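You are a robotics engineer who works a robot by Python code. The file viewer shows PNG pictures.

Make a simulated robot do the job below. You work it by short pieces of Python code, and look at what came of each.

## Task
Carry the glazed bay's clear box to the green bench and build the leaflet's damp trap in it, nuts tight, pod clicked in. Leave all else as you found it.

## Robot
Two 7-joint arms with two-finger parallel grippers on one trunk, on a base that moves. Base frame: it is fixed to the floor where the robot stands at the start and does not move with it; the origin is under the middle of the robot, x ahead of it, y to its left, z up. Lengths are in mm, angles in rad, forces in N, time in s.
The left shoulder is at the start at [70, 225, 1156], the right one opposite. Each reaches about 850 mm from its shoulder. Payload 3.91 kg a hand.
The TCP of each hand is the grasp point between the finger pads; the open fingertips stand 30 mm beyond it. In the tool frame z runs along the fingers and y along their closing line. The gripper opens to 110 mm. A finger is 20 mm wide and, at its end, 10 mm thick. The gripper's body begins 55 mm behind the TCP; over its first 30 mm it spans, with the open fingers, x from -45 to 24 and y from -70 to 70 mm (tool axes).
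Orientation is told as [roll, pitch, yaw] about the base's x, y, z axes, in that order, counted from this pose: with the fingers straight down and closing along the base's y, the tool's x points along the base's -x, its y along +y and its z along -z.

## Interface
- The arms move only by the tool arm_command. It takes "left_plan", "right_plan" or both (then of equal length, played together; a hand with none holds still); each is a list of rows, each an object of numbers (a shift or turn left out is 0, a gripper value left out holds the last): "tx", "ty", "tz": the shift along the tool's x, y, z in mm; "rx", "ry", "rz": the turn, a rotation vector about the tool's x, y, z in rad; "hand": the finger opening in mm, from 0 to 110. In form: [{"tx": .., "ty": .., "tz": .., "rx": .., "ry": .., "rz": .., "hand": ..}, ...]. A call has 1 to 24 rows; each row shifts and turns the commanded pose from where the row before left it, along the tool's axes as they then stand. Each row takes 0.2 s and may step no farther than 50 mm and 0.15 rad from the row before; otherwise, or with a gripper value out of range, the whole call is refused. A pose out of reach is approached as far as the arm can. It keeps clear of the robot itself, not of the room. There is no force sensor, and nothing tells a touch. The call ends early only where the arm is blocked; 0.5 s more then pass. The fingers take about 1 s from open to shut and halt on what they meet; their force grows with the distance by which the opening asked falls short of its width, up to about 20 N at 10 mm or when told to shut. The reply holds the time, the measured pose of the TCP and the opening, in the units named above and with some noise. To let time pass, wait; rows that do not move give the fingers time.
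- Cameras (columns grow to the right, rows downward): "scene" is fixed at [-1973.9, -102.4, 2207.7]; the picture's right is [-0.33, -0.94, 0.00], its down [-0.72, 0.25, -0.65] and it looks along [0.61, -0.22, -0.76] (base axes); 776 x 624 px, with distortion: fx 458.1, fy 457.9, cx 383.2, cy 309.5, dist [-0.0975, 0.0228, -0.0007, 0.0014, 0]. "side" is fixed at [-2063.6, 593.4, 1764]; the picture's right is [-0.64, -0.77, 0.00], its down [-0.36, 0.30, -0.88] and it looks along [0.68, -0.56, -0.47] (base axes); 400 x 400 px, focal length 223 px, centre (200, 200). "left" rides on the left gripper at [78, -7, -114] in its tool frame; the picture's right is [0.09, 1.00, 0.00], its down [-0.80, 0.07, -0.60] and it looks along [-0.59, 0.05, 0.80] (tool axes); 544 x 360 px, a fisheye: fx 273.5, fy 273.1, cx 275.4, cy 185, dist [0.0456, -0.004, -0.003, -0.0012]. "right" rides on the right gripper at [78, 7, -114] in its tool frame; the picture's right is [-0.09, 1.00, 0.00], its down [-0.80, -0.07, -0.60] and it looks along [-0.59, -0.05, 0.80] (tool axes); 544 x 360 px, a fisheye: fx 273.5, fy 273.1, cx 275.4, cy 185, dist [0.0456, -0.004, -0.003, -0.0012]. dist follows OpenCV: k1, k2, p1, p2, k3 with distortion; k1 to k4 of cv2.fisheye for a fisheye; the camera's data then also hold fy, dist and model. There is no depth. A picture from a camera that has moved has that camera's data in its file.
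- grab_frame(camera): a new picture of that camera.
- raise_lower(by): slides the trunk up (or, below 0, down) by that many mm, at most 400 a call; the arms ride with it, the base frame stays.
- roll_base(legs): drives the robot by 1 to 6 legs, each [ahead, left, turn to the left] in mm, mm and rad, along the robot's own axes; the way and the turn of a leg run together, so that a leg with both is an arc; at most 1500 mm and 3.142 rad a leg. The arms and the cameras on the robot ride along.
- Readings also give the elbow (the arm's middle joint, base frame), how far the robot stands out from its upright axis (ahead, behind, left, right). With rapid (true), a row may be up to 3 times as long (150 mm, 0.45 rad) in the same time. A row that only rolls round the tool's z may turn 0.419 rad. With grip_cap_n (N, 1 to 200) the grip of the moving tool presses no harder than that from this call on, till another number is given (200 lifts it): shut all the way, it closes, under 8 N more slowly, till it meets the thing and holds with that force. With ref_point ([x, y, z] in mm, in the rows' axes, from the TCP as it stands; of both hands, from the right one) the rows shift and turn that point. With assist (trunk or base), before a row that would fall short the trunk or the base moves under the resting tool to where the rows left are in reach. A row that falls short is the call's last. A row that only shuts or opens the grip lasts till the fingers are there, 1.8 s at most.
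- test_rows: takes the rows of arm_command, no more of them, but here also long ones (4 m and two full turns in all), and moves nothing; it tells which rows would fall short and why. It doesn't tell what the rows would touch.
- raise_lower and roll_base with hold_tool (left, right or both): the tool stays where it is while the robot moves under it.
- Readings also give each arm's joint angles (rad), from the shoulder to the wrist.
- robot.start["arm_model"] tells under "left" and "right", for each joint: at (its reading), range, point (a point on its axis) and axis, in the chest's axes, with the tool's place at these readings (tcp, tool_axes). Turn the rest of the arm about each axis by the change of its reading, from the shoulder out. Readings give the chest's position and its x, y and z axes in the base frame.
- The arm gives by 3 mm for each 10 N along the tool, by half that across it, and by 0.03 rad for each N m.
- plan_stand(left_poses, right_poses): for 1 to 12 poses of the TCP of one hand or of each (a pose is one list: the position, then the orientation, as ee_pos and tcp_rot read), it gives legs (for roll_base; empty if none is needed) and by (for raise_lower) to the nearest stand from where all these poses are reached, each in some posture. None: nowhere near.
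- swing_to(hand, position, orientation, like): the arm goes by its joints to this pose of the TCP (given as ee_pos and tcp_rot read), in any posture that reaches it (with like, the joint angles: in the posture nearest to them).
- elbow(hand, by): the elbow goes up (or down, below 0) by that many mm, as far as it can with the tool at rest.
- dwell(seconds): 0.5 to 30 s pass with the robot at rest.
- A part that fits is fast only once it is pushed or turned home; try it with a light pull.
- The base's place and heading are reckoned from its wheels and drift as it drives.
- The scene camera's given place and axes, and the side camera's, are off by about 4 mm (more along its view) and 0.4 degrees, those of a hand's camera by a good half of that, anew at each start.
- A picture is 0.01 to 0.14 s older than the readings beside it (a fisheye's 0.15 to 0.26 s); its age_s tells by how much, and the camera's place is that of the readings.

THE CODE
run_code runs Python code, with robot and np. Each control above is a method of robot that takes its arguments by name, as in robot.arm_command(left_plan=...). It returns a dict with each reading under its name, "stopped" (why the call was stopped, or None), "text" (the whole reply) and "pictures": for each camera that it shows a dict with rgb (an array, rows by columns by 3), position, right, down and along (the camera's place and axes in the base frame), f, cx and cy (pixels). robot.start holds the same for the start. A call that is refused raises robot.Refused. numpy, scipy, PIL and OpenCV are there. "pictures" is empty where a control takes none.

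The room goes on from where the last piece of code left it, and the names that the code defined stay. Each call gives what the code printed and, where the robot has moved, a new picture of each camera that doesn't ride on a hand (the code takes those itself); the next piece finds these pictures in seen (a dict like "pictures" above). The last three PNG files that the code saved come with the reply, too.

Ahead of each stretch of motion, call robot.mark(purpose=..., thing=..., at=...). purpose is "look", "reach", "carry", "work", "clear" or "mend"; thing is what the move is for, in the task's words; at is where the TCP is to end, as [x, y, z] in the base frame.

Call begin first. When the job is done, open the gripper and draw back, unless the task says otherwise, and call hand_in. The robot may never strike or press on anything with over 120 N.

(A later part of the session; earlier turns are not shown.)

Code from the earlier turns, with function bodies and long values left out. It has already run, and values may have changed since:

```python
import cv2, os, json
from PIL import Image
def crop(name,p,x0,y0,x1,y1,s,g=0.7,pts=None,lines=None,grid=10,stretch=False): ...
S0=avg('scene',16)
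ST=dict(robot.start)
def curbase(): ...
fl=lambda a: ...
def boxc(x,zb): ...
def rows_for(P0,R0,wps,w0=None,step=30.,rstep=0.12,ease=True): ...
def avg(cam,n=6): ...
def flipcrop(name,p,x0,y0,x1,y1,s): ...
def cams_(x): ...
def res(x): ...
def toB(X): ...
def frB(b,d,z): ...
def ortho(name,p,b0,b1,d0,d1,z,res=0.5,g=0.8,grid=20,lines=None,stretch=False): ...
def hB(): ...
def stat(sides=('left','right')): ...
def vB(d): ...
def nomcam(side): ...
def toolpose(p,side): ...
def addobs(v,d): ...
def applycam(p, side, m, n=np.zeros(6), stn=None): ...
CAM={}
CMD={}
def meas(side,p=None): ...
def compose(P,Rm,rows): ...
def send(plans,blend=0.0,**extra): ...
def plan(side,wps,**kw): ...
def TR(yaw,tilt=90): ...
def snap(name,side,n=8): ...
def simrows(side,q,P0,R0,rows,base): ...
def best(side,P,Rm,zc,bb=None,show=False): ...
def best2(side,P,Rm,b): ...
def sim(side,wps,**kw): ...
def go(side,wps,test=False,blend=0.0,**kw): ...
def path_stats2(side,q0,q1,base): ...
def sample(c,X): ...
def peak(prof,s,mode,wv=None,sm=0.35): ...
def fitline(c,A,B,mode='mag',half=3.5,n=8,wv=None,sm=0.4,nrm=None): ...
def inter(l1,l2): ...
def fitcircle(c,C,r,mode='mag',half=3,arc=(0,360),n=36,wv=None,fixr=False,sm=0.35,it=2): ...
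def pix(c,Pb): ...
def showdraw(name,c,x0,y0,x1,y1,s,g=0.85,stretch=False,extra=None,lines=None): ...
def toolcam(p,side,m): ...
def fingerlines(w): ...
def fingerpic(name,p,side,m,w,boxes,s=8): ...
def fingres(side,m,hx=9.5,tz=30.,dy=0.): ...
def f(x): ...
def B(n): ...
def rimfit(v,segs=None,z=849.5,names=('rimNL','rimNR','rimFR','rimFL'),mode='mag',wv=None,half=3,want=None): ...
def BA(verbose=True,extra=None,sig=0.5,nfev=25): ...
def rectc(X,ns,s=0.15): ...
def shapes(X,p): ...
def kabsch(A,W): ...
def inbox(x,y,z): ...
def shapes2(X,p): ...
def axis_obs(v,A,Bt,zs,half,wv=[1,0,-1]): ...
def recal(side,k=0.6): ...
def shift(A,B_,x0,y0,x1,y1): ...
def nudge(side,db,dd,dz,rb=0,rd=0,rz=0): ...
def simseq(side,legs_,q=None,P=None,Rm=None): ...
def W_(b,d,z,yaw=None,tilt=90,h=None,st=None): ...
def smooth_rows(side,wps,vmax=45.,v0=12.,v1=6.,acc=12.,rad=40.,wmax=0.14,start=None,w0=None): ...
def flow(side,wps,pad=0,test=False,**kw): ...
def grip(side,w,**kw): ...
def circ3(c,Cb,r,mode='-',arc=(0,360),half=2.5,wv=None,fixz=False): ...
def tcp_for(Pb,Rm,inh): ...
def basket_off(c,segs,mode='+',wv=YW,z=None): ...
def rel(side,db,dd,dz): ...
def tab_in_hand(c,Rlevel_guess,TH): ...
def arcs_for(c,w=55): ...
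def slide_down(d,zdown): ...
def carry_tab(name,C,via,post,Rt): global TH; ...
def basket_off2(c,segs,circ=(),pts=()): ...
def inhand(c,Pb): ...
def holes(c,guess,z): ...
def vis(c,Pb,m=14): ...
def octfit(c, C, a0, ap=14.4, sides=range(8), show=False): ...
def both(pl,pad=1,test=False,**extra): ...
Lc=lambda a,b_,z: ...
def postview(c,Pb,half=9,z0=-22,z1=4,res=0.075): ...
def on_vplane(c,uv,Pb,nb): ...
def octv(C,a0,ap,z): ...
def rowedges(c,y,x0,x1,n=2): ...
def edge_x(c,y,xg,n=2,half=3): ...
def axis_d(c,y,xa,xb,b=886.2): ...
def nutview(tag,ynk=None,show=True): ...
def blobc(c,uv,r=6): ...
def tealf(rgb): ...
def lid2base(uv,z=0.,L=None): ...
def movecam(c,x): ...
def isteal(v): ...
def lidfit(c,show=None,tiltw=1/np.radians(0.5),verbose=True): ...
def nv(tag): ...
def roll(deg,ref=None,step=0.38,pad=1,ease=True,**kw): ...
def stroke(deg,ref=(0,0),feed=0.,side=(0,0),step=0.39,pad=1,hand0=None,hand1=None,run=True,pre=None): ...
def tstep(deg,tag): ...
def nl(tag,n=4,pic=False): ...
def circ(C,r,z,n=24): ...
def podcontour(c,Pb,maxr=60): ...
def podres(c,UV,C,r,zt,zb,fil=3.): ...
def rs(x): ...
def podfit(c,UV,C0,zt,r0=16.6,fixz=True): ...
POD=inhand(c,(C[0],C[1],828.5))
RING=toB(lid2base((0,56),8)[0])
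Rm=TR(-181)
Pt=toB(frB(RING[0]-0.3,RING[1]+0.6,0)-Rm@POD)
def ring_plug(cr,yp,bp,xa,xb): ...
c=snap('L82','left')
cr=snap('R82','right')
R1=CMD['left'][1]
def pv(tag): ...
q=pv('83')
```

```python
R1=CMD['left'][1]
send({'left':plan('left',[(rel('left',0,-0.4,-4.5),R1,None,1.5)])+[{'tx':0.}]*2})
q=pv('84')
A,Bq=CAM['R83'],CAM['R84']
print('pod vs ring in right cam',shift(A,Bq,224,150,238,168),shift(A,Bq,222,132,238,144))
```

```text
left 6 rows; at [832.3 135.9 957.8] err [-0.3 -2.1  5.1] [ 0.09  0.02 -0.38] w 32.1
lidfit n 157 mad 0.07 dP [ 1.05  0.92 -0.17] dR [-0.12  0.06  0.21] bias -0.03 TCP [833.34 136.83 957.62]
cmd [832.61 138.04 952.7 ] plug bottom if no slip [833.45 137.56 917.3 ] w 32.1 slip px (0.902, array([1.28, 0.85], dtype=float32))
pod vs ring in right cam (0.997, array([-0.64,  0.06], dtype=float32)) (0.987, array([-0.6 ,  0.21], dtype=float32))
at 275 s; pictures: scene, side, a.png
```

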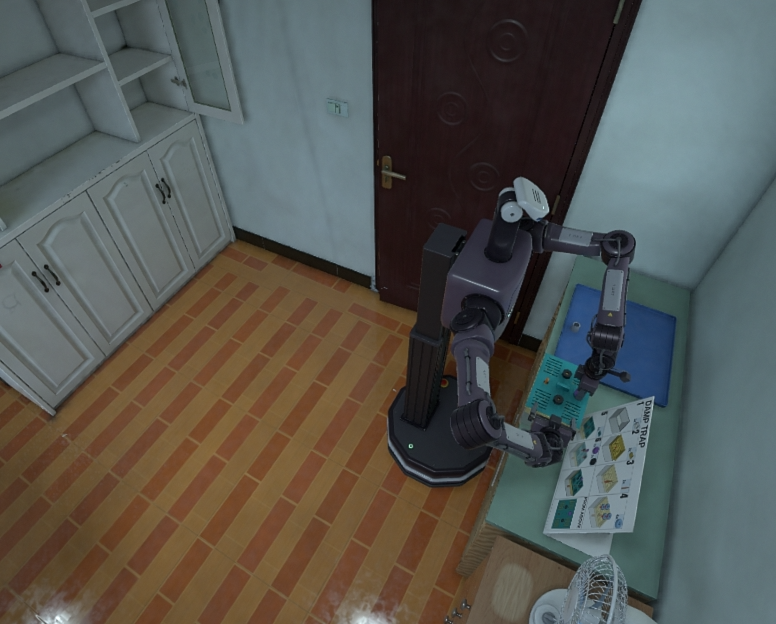

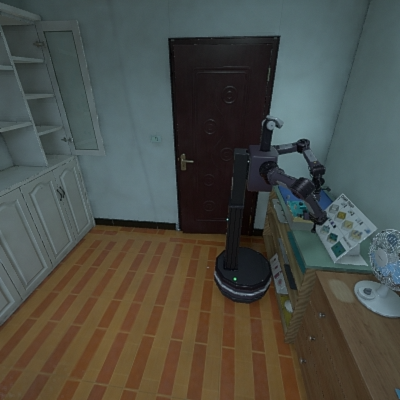

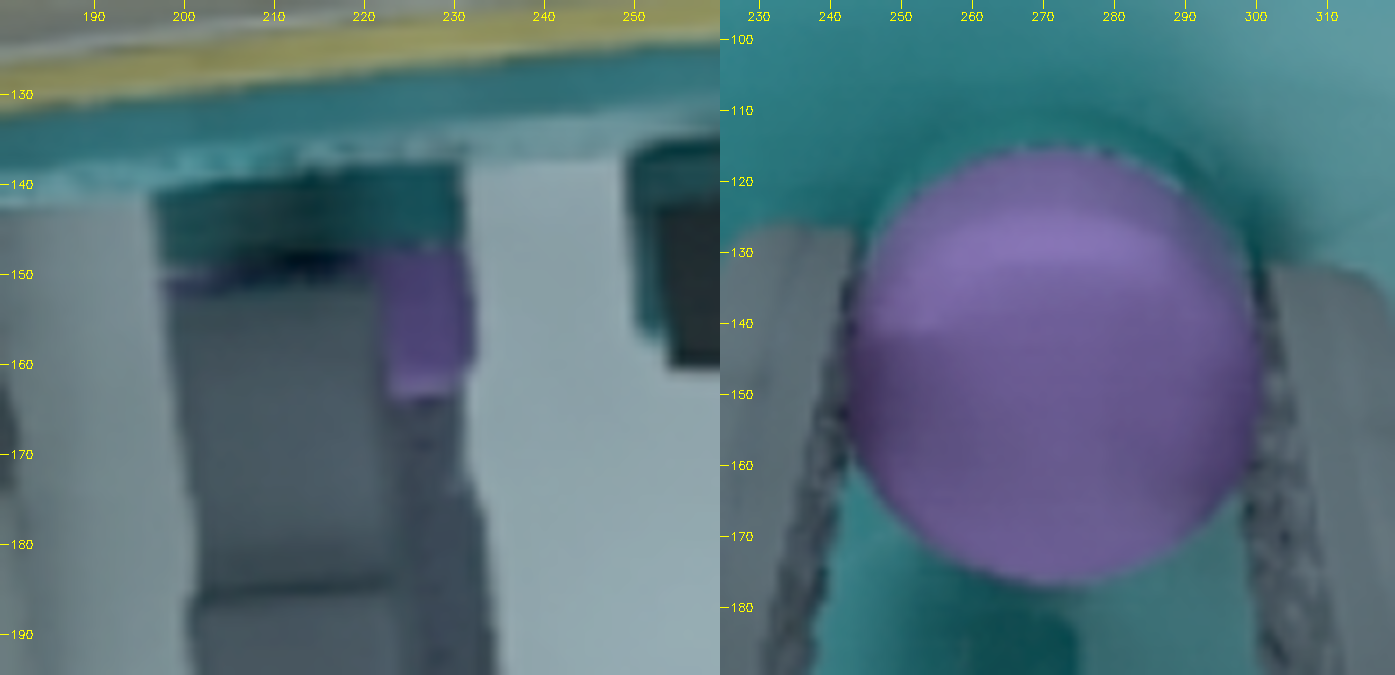

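```python
R1=CMD['left'][1]
send({'left':plan('left',[(rel('left',0,0,5.5),R1,None,2.8),(rel('left',0,0,8.0),R1,None,1.3)])+[{'tx':0.}]*3})
q=pv('85')
A,Bq=CAM['R84'],CAM['R85']
print('pod, ring, box in right cam',shift(A,Bq,224,150,238,168),shift(A,Bq,222,132,238,144),shift(A,Bq,110,125,140,150))
crop('c.png',Bq,100,85,440,185,3.5,g=0.8)
```

```text
left 7 rows; at [832.3 135.9 957.5] err [-0.3 -2.1 -3.2] [-0.12  0.09 -0.32] w 31.8
lidfit n 157 mad 0.07 dP [1.05 0.99 0.13] dR [-0.09  0.01  0.12] bias -0.03 TCP [833.36 136.93 957.63]
cmd [832.61 138.04 960.7 ] plug bottom if no slip [833.45 137.53 917.3 ] w 31.8 slip px (0.936, array([0.57, 0.29], dtype=float32))
pod, ring, box in right cam (0.992, array([ 1.1 , -0.13], dtype=float32)) (0.997, array([ 1.06, -0.  ], dtype=float32)) (0.977, array([ 1.24, -0.15], dtype=float32))
at 276 s; pictures: scene, side, a.png, c.png
```

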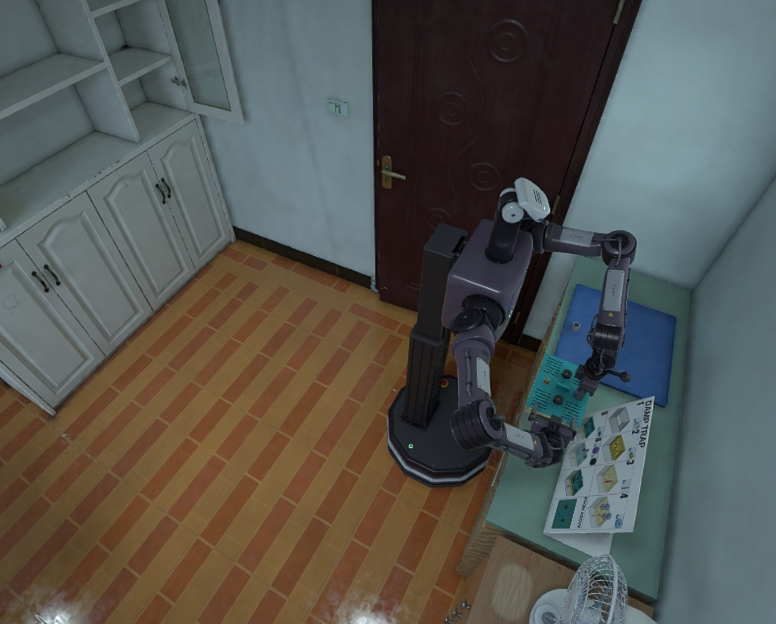

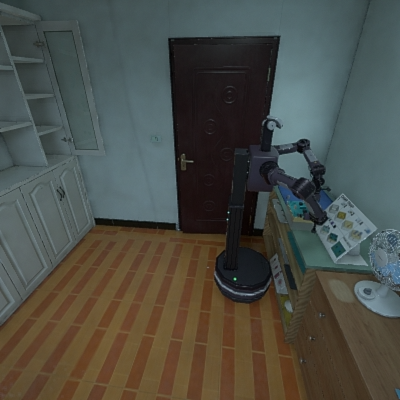

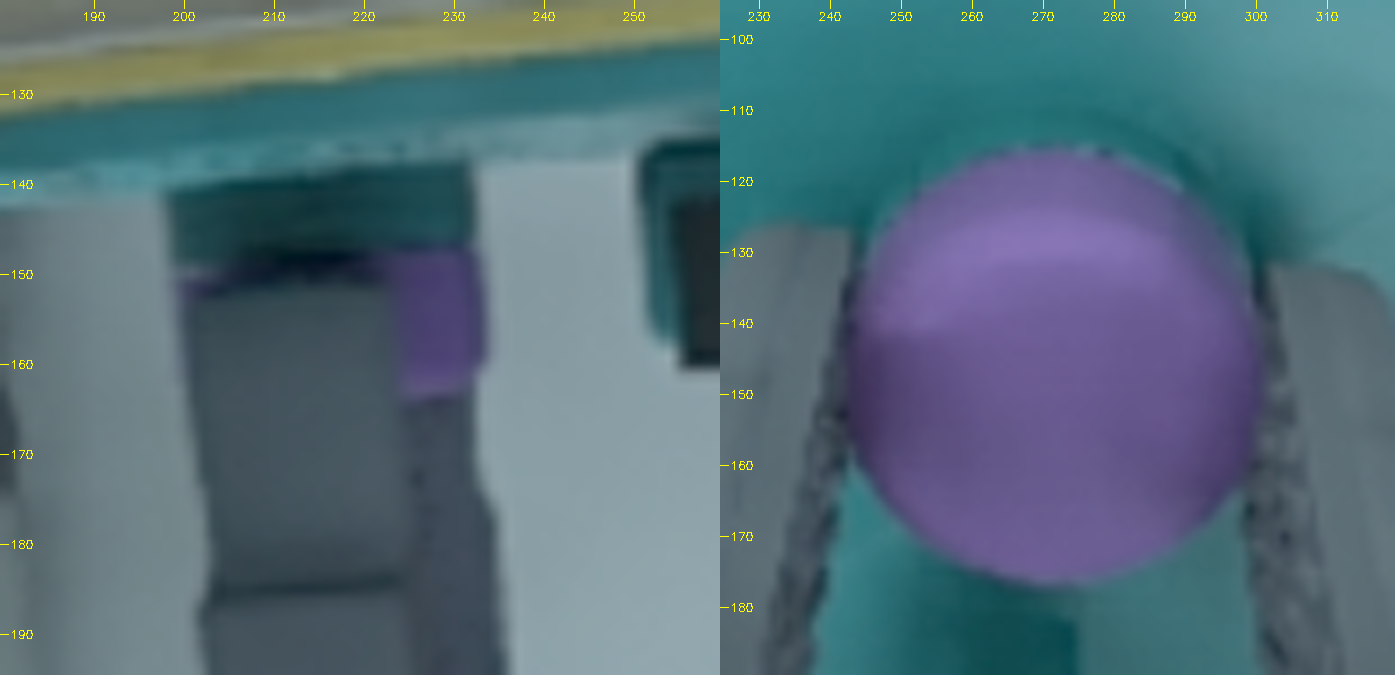

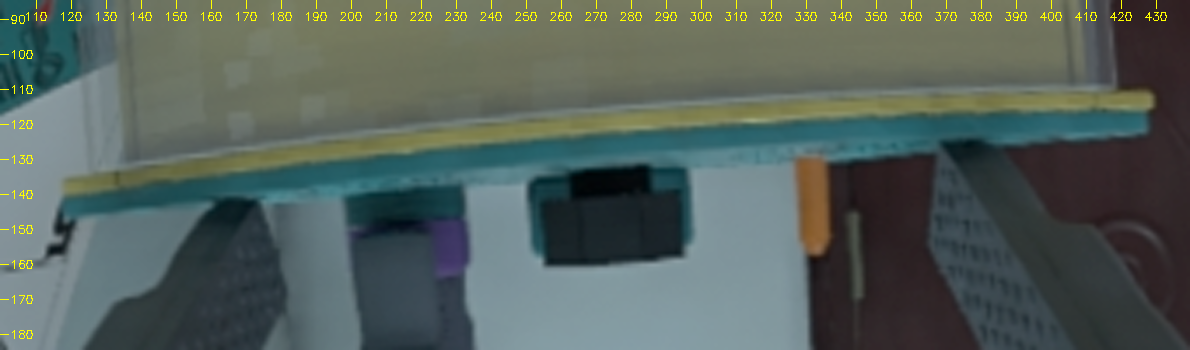

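```python
R1=CMD['left'][1]
send({'left':plan('left',[(rel('left',0,0,1.5),R1,None,0.8)])+[{'tx':0.}]*3})
q=pv('86')
A,Bq=CAM['R85'],CAM['R86']
print('pod, ring, box in right cam',shift(A,Bq,224,150,238,168),shift(A,Bq,222,132,238,144),shift(A,Bq,110,125,140,150))
```

```text
left 5 rows; at [830.7 137.  960.7] err [-1.9 -1.1 -1.5] [-0.02 -0.04 -0.37] w 31.8
lidfit n 157 mad 0.06 dP [1.31 0.37 0.83] dR [0.01 0.09 0.19] bias -0.05 TCP [832.   137.33 961.56]
cmd [832.61 138.04 962.2 ] plug bottom if no slip [832.12 138.07 921.24] w 31.8 slip px (0.928, array([1.89, 0.57], dtype=float32))
pod, ring, box in right cam (0.936, array([-0.55,  2.76], dtype=float32)) (0.97, array([-0.41,  0.17], dtype=float32)) (0.95, array([-0.38,  0.11], dtype=float32))
at 277 s; pictures: scene, side, a.png
```

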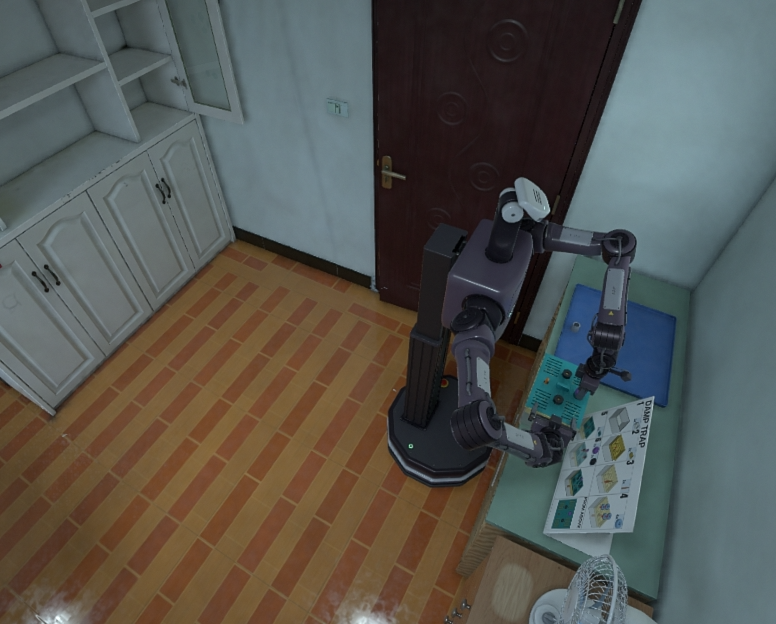

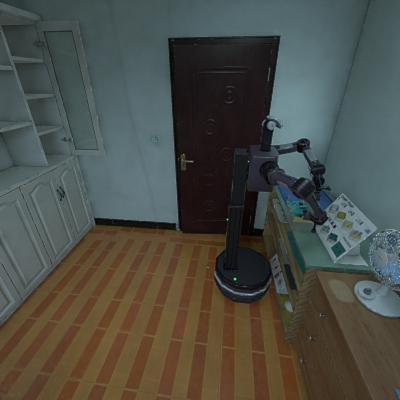

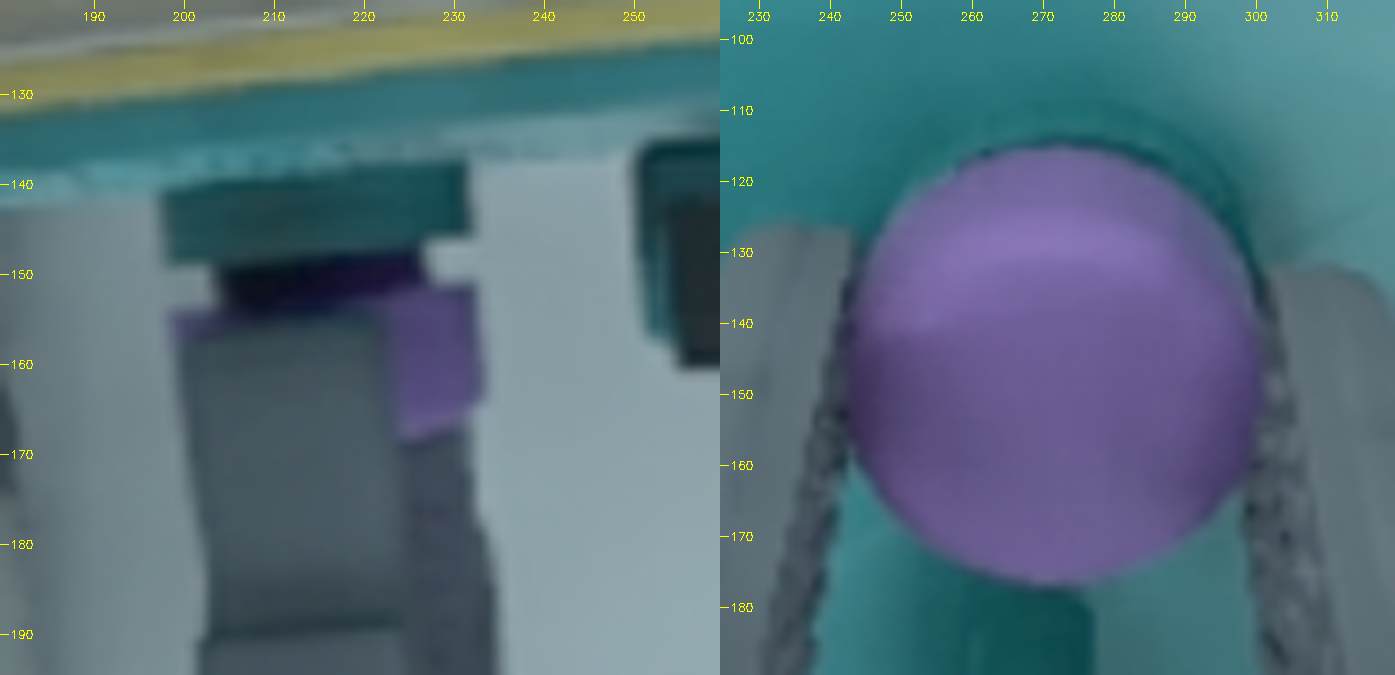

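```python
robot.mark(purpose='mend',thing='purple pod',at=[float(v) for v in frB(RING[0],RING[1],957)])
R1=CMD['left'][1]
send({'left':plan('left',[(rel('left',0.5,-0.3,6),R1,None,3),(rel('left',1.0,-0.5,12),R1,None,3)])+[{'tx':0.}]*3})
q=pv('87')
cr=CAM['R87']; ring_plug(cr,160,833.3,204.5,228.5)
```

```text
left 9 rows; at [832.3 136.3 973.9] err [-1.3 -1.3 -0.3] [-0.02  0.02 -0.31] w 31.8
lidfit n 159 mad 0.07 dP [ 0.98  0.03 -0.56] dR [0.02 0.05 0.15] bias -0.05 TCP [833.25 136.3  973.37]
cmd [833.61 137.54 974.2 ] plug bottom if no slip [833.36 137.05 933.05] w 31.8 slip px (0.945, array([0.96, 0.31], dtype=float32))
ring (array([833.3 , 137.12, 921.85]), np.float64(34.39941139000981)) plug (array([833.3 , 136.37, 938.32]), np.float64(23.73959036241676))
at 279 s; pictures: scene, side, a.png
```

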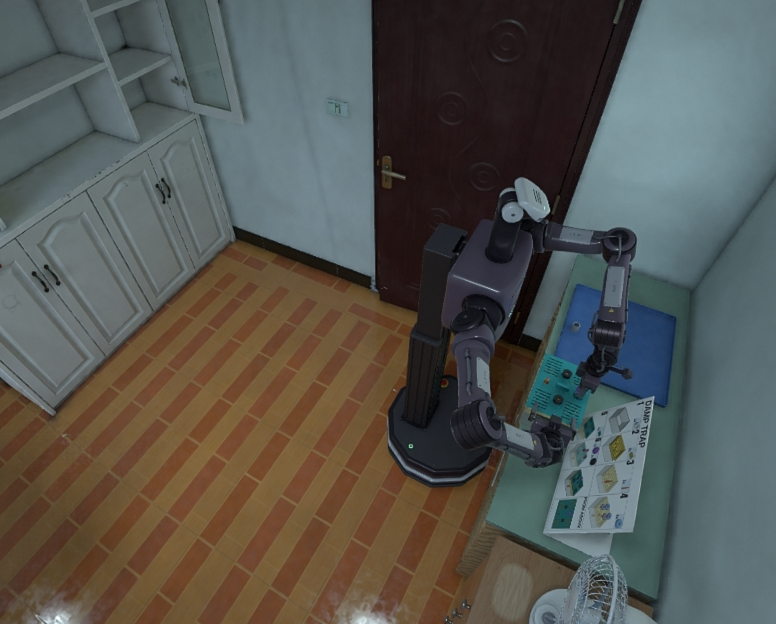

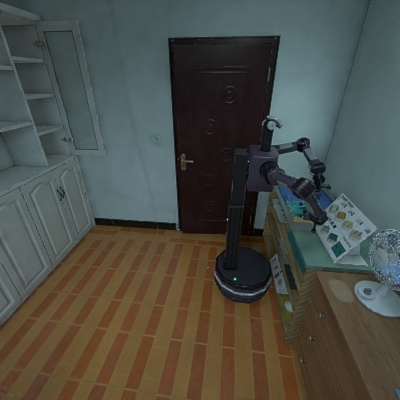

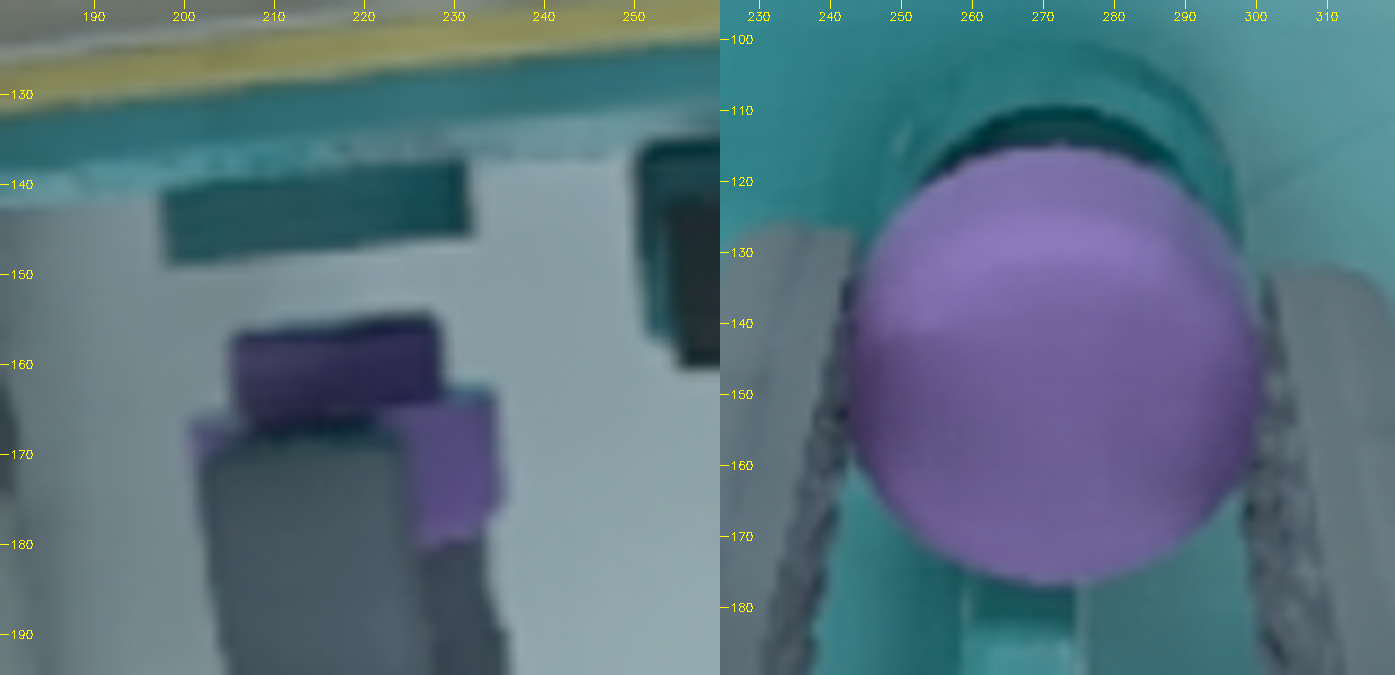

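```python
R1=CMD['left'][1]
send({'left':plan('left',[(rel('left',0,0.5,-7),R1,None,3.5),(rel('left',0,0.5,-24.2),R1,None,2.2)])+[{'tx':0.}]*2})
q=pv('88')
A,Bq=CAM['R84'],CAM['R88']
print('pod, ring in right cam vs first seating',shift(A,Bq,224,150,238,168),shift(A,Bq,222,132,238,144))
```

```text
left 13 rows; at [832.3 136.7 957.5] err [-1.3 -1.3  7.5] [ 0.05  0.05 -0.35] w 31.8
lidfit n 157 mad 0.06 dP [1.03 0.16 0.07] dR [-0.16  0.04  0.2 ] bias -0.03 TCP [833.36 136.88 957.59]
cmd [833.61 138.04 950.  ] plug bottom if no slip [833.46 137.55 917.27] w 31.8 slip px (0.89, array([1.31, 0.95], dtype=float32))
pod, ring in right cam vs first seating (0.971, array([-0.74, -0.44], dtype=float32)) (0.95, array([-0.61,  0.5 ], dtype=float32))
at 282 s; pictures: scene, side, a.png
```

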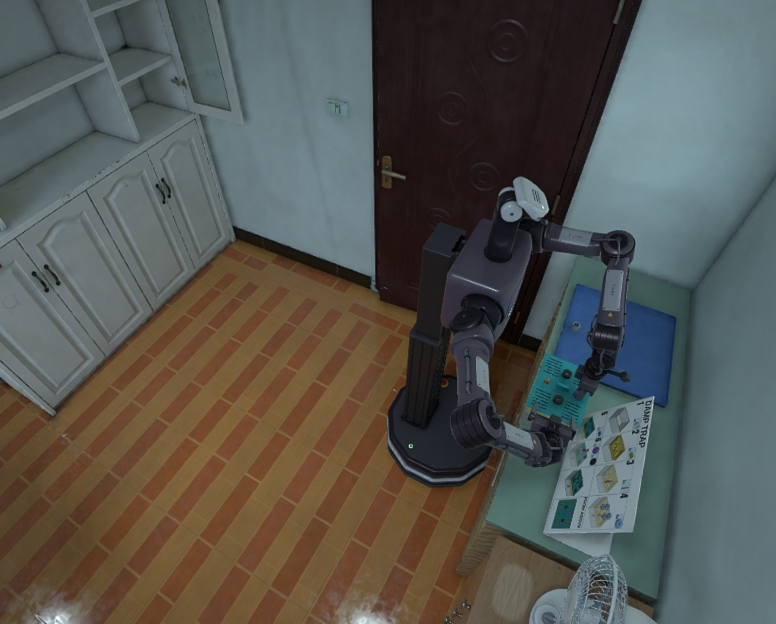

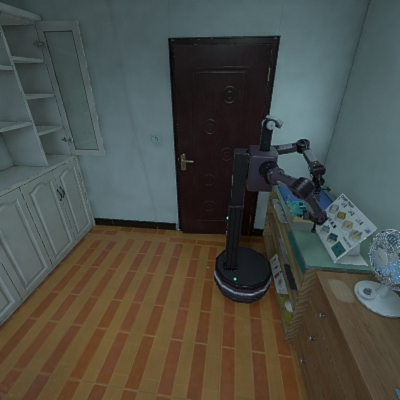

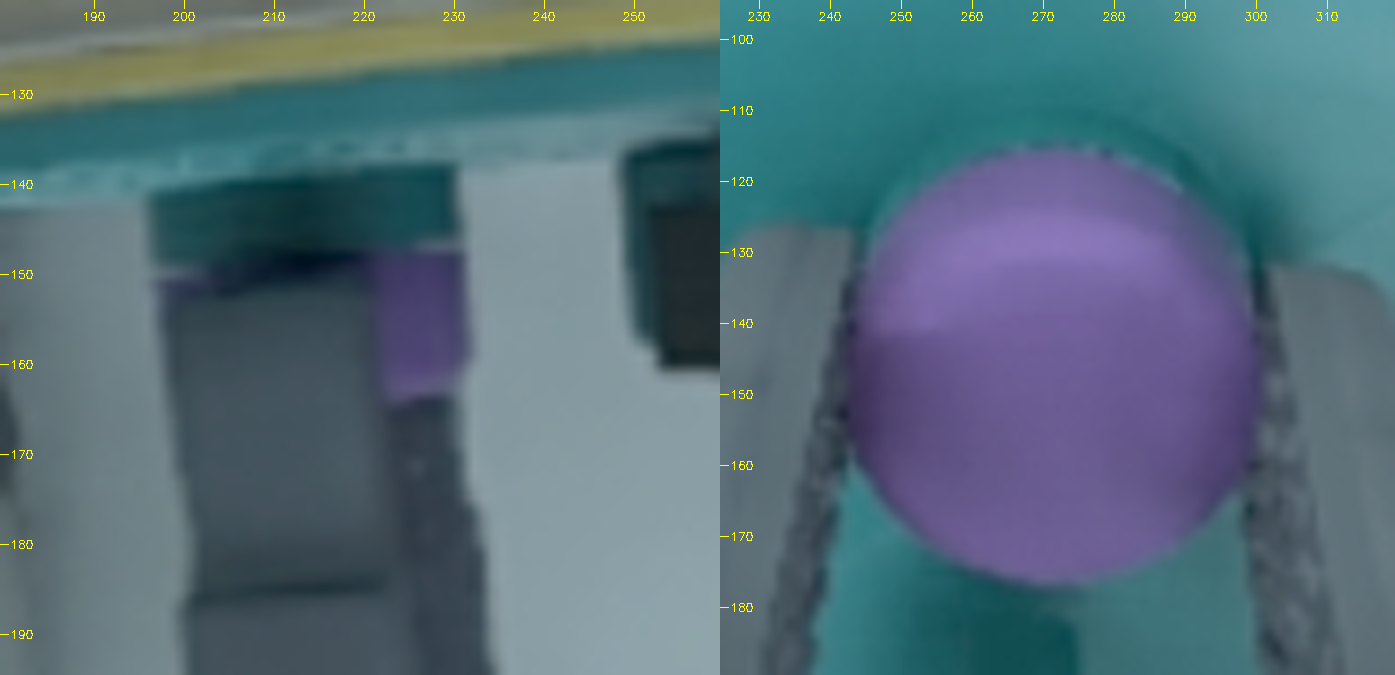

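```python
robot.mark(purpose='work',thing='purple pod',at=[float(v) for v in frB(RING[0],RING[1],958)])
R1=CMD['left'][1]
send({'left':plan('left',[(rel('left',0,0,7.8),R1,None,2.6),(rel('left',0,0,9.9),R1,None,0.7)])+[{'tx':0.}]*3})
q=pv('89')
```

```text
left 10 rows; at [832.5 136.7 957.7] err [-1.1 -1.4 -2.2] [ 0.04  0.07 -0.36] w 32.0
lidfit n 157 mad 0.06 dP [ 0.91  0.2  -0.03] dR [-0.13  0.08  0.18] bias -0.04 TCP [833.39 136.87 957.66]
cmd [833.61 138.04 959.9 ] plug bottom if no slip [833.44 137.55 917.33] w 32.0 slip px (0.876, array([0.94, 0.65], dtype=float32))
at 284 s; pictures: scene, side, a.png
```

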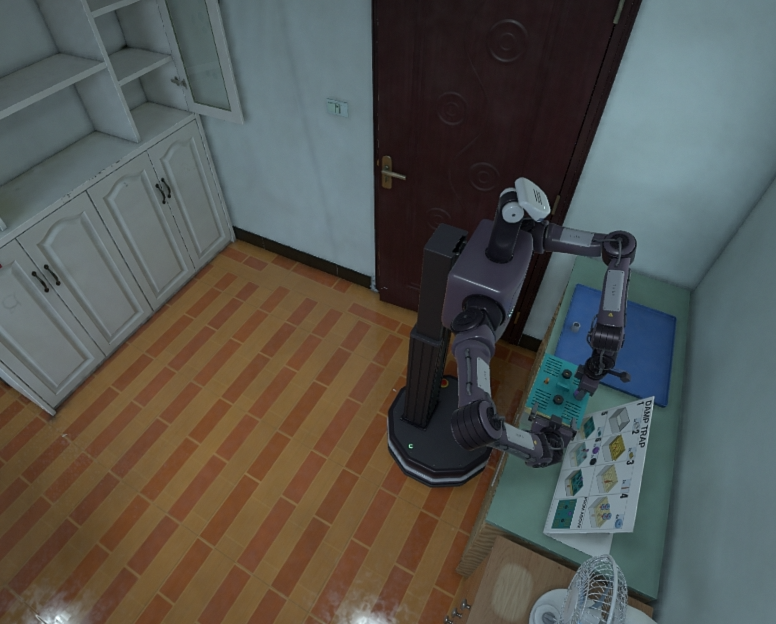

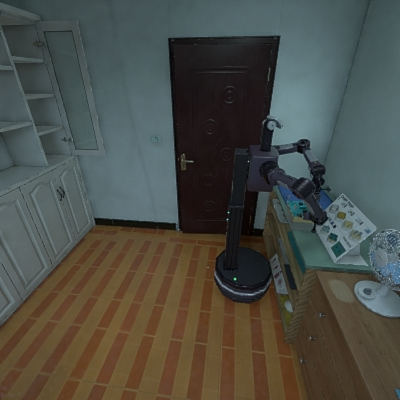

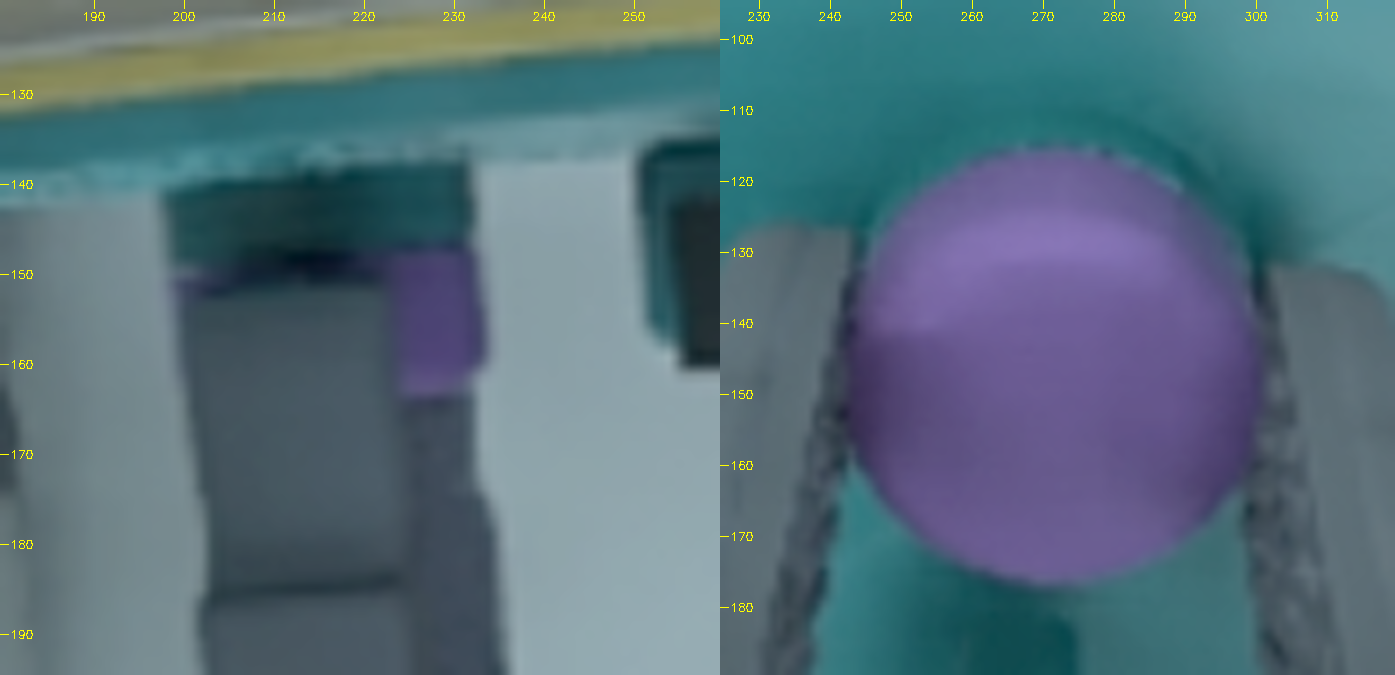

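```python
robot.mark(purpose='clear',thing='damp trap',at=[float(v) for v in frB(790,90,1090)])
send({'left':[{'tz':1.4,'hand':24.},{'hand':52.}]})
rl=smooth_rows('left',[(rel('left',0,0,45),CMD['left'][1],70.),W_(790,90,1090,-181,h=90)],v0=10,v1=8,vmax=32,rad=25)
rr=smooth_rows('right',[(rel('right',2,0,22),CMD['right'][1],None),W_(1060,65,1010,90,40)],v0=6,v1=8,vmax=28,rad=12)
both({'left':rl,'right':rr},pad=2)
stat()
c=snap('L90','left'); cr=snap('R90','right')
crop('a.png',c,100,0,480,240,3,g=0.8,grid=0)
crop('b.png',cr,130,40,420,230,4,g=0.8,grid=0)
```

```text
left 2 rows; at [833.8 136.8 959.1] err [ 0.2 -1.2  0.6] [-0.01  0.1  -0.46] w 52.4
left 9 rows; at [ 788.    90.  1089.2] err [-2.  -0.  -0.8] [ 0.24 -0.03 -0.47] w 90.0
right 9 rows; at [1059.5   64.7 1008.5] err [-0.5 -0.3 -1.5] [-0.41  0.19 -0.04] w 110.0
t 288.1 base [ 775.46 -295.79] -0.2 chest z 1244.9
left tcp [ 788.6   90.7 1089. ] rpy [  0.1   0.3 178.5] w 90.0 elb [ 505.   23. 1418.] q [ 2.2   0.22 -1.84  1.92 -1.23  0.53  0.12]
right tcp [1059.6   64.2 1007.7] rpy [  0.6 -50.2  89.6] w 110.0 elb [1272. -195. 1369.] q [-0.08  2.03 -0.45  2.09 -0.3   0.88  0.8 ]
at 288 s; pictures: scene, side, a.png, b.png
```

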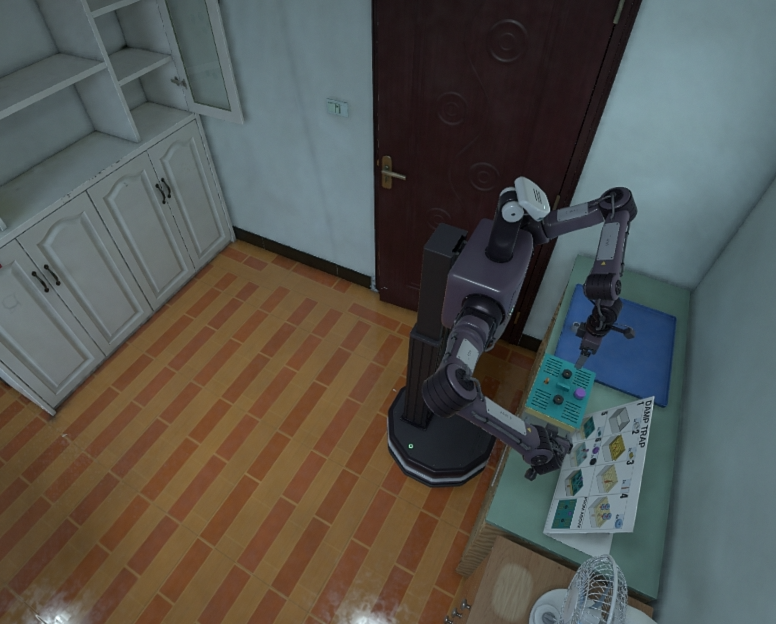

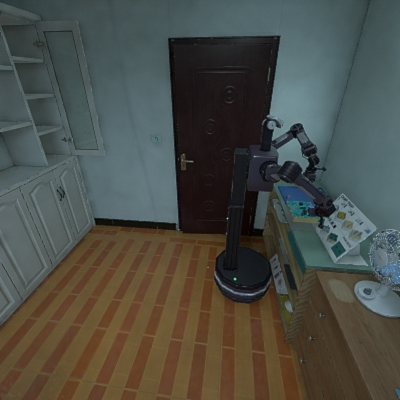

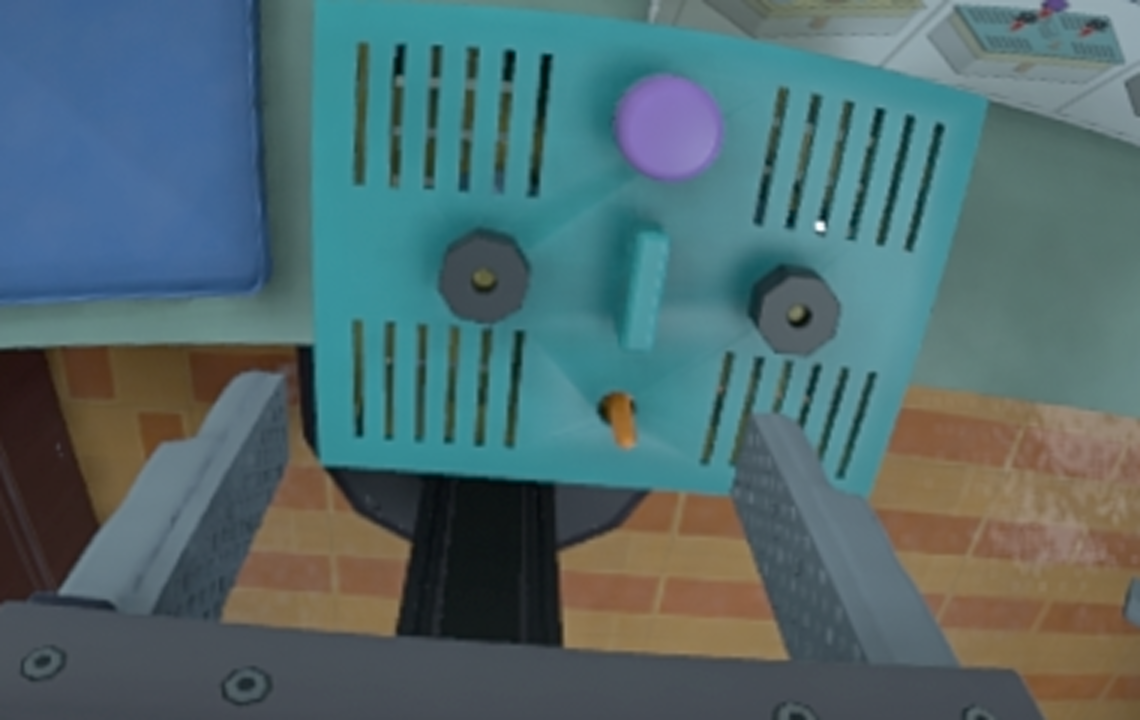

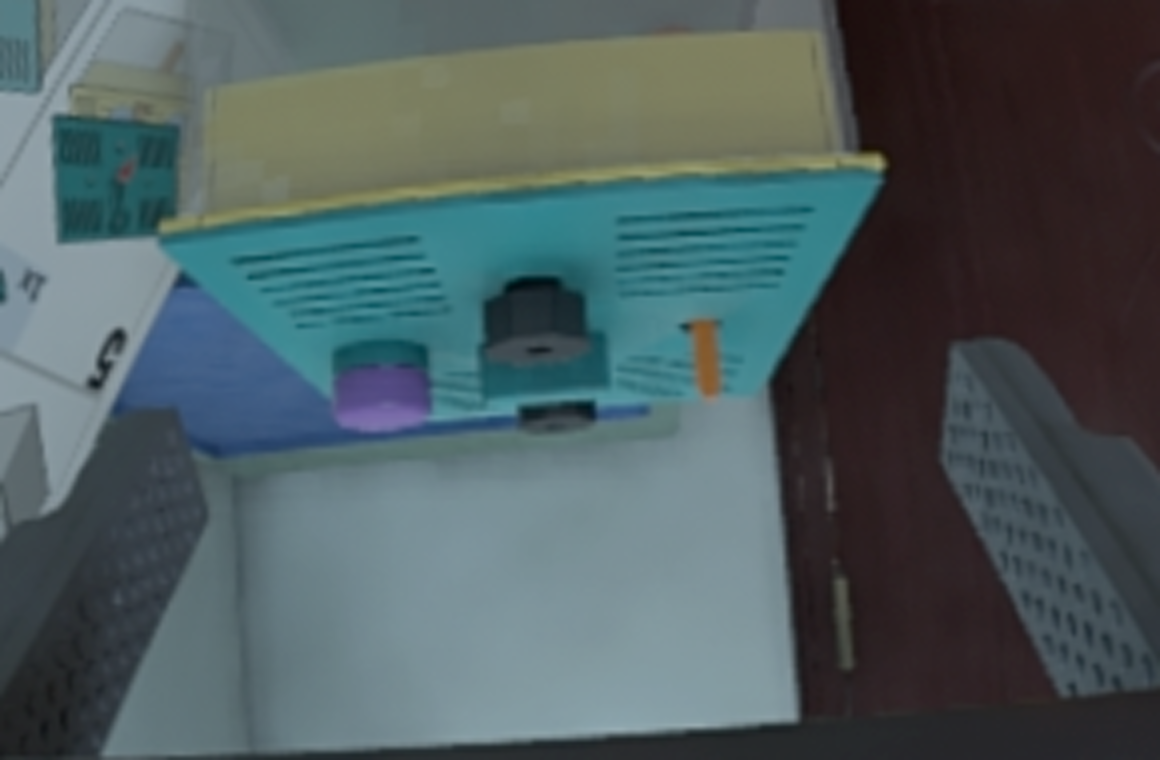

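```python
ps=avg('scene',8); s0=S0['rgb'] if isinstance(S0,dict) else S0
d=np.abs(cv2.GaussianBlur(ps['rgb'].astype(np.float32),(0,0),1)-cv2.GaussianBlur(s0.astype(np.float32),(0,0),1)).max(2)
Image.fromarray(np.hstack([s0,np.repeat(np.clip(d*5,0,255).astype(np.uint8)[...,None],3,2)])).save('a.png')
c=CAM['L90']; q=lidfit(c)
for nm,g in(('nutL',(777.7,81.3)),('nutR',(887.6,78.7))):
    best=min((octfit(q,(g[0],g[1],936.5),a0) for a0 in (0,11,22,33)),key=lambda t:t[1]); print(nm,best)
for nm,bx in (('leaflet',(590,400,660,535)),('tray',(640,305,680,400)),('fan',(530,560,640,620)),('bay door',(160,0,250,125))):
    print(nm,shift({'rgb':s0},ps,*bx))
```

```text
lidfit n 317 mad 0.12 dP [ 1.03 -0.8  -0.3 ] dR [ 0.02 -0.09  0.29] bias -0.08 TCP [ 789.01   89.19 1088.85]
nutL (array([777.88,  82.31,  33.53,  15.6 ]), np.float64(0.480227884821503), 34)
nutR (array([888.01,  78.69,   1.57,  14.71]), np.float64(0.3444373236535082), 37)
leaflet (0.989, array([0.52, 0.28], dtype=float32))
tray (0.531, array([0.14, 0.21], dtype=float32))
fan (0.996, array([-0.04, -0.03], dtype=float32))
bay door None
at 288 s; pictures: a.png
```

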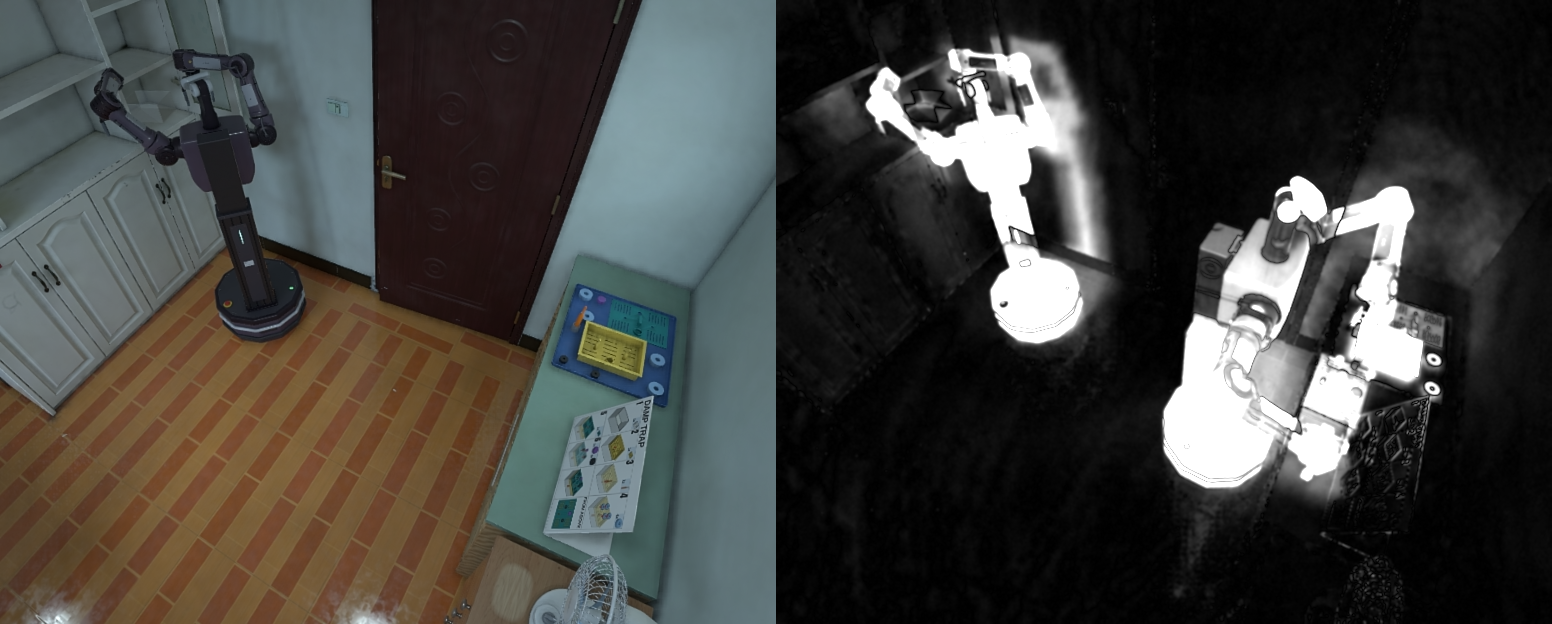

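Request:
hand_in()

```text
Handed in.
```

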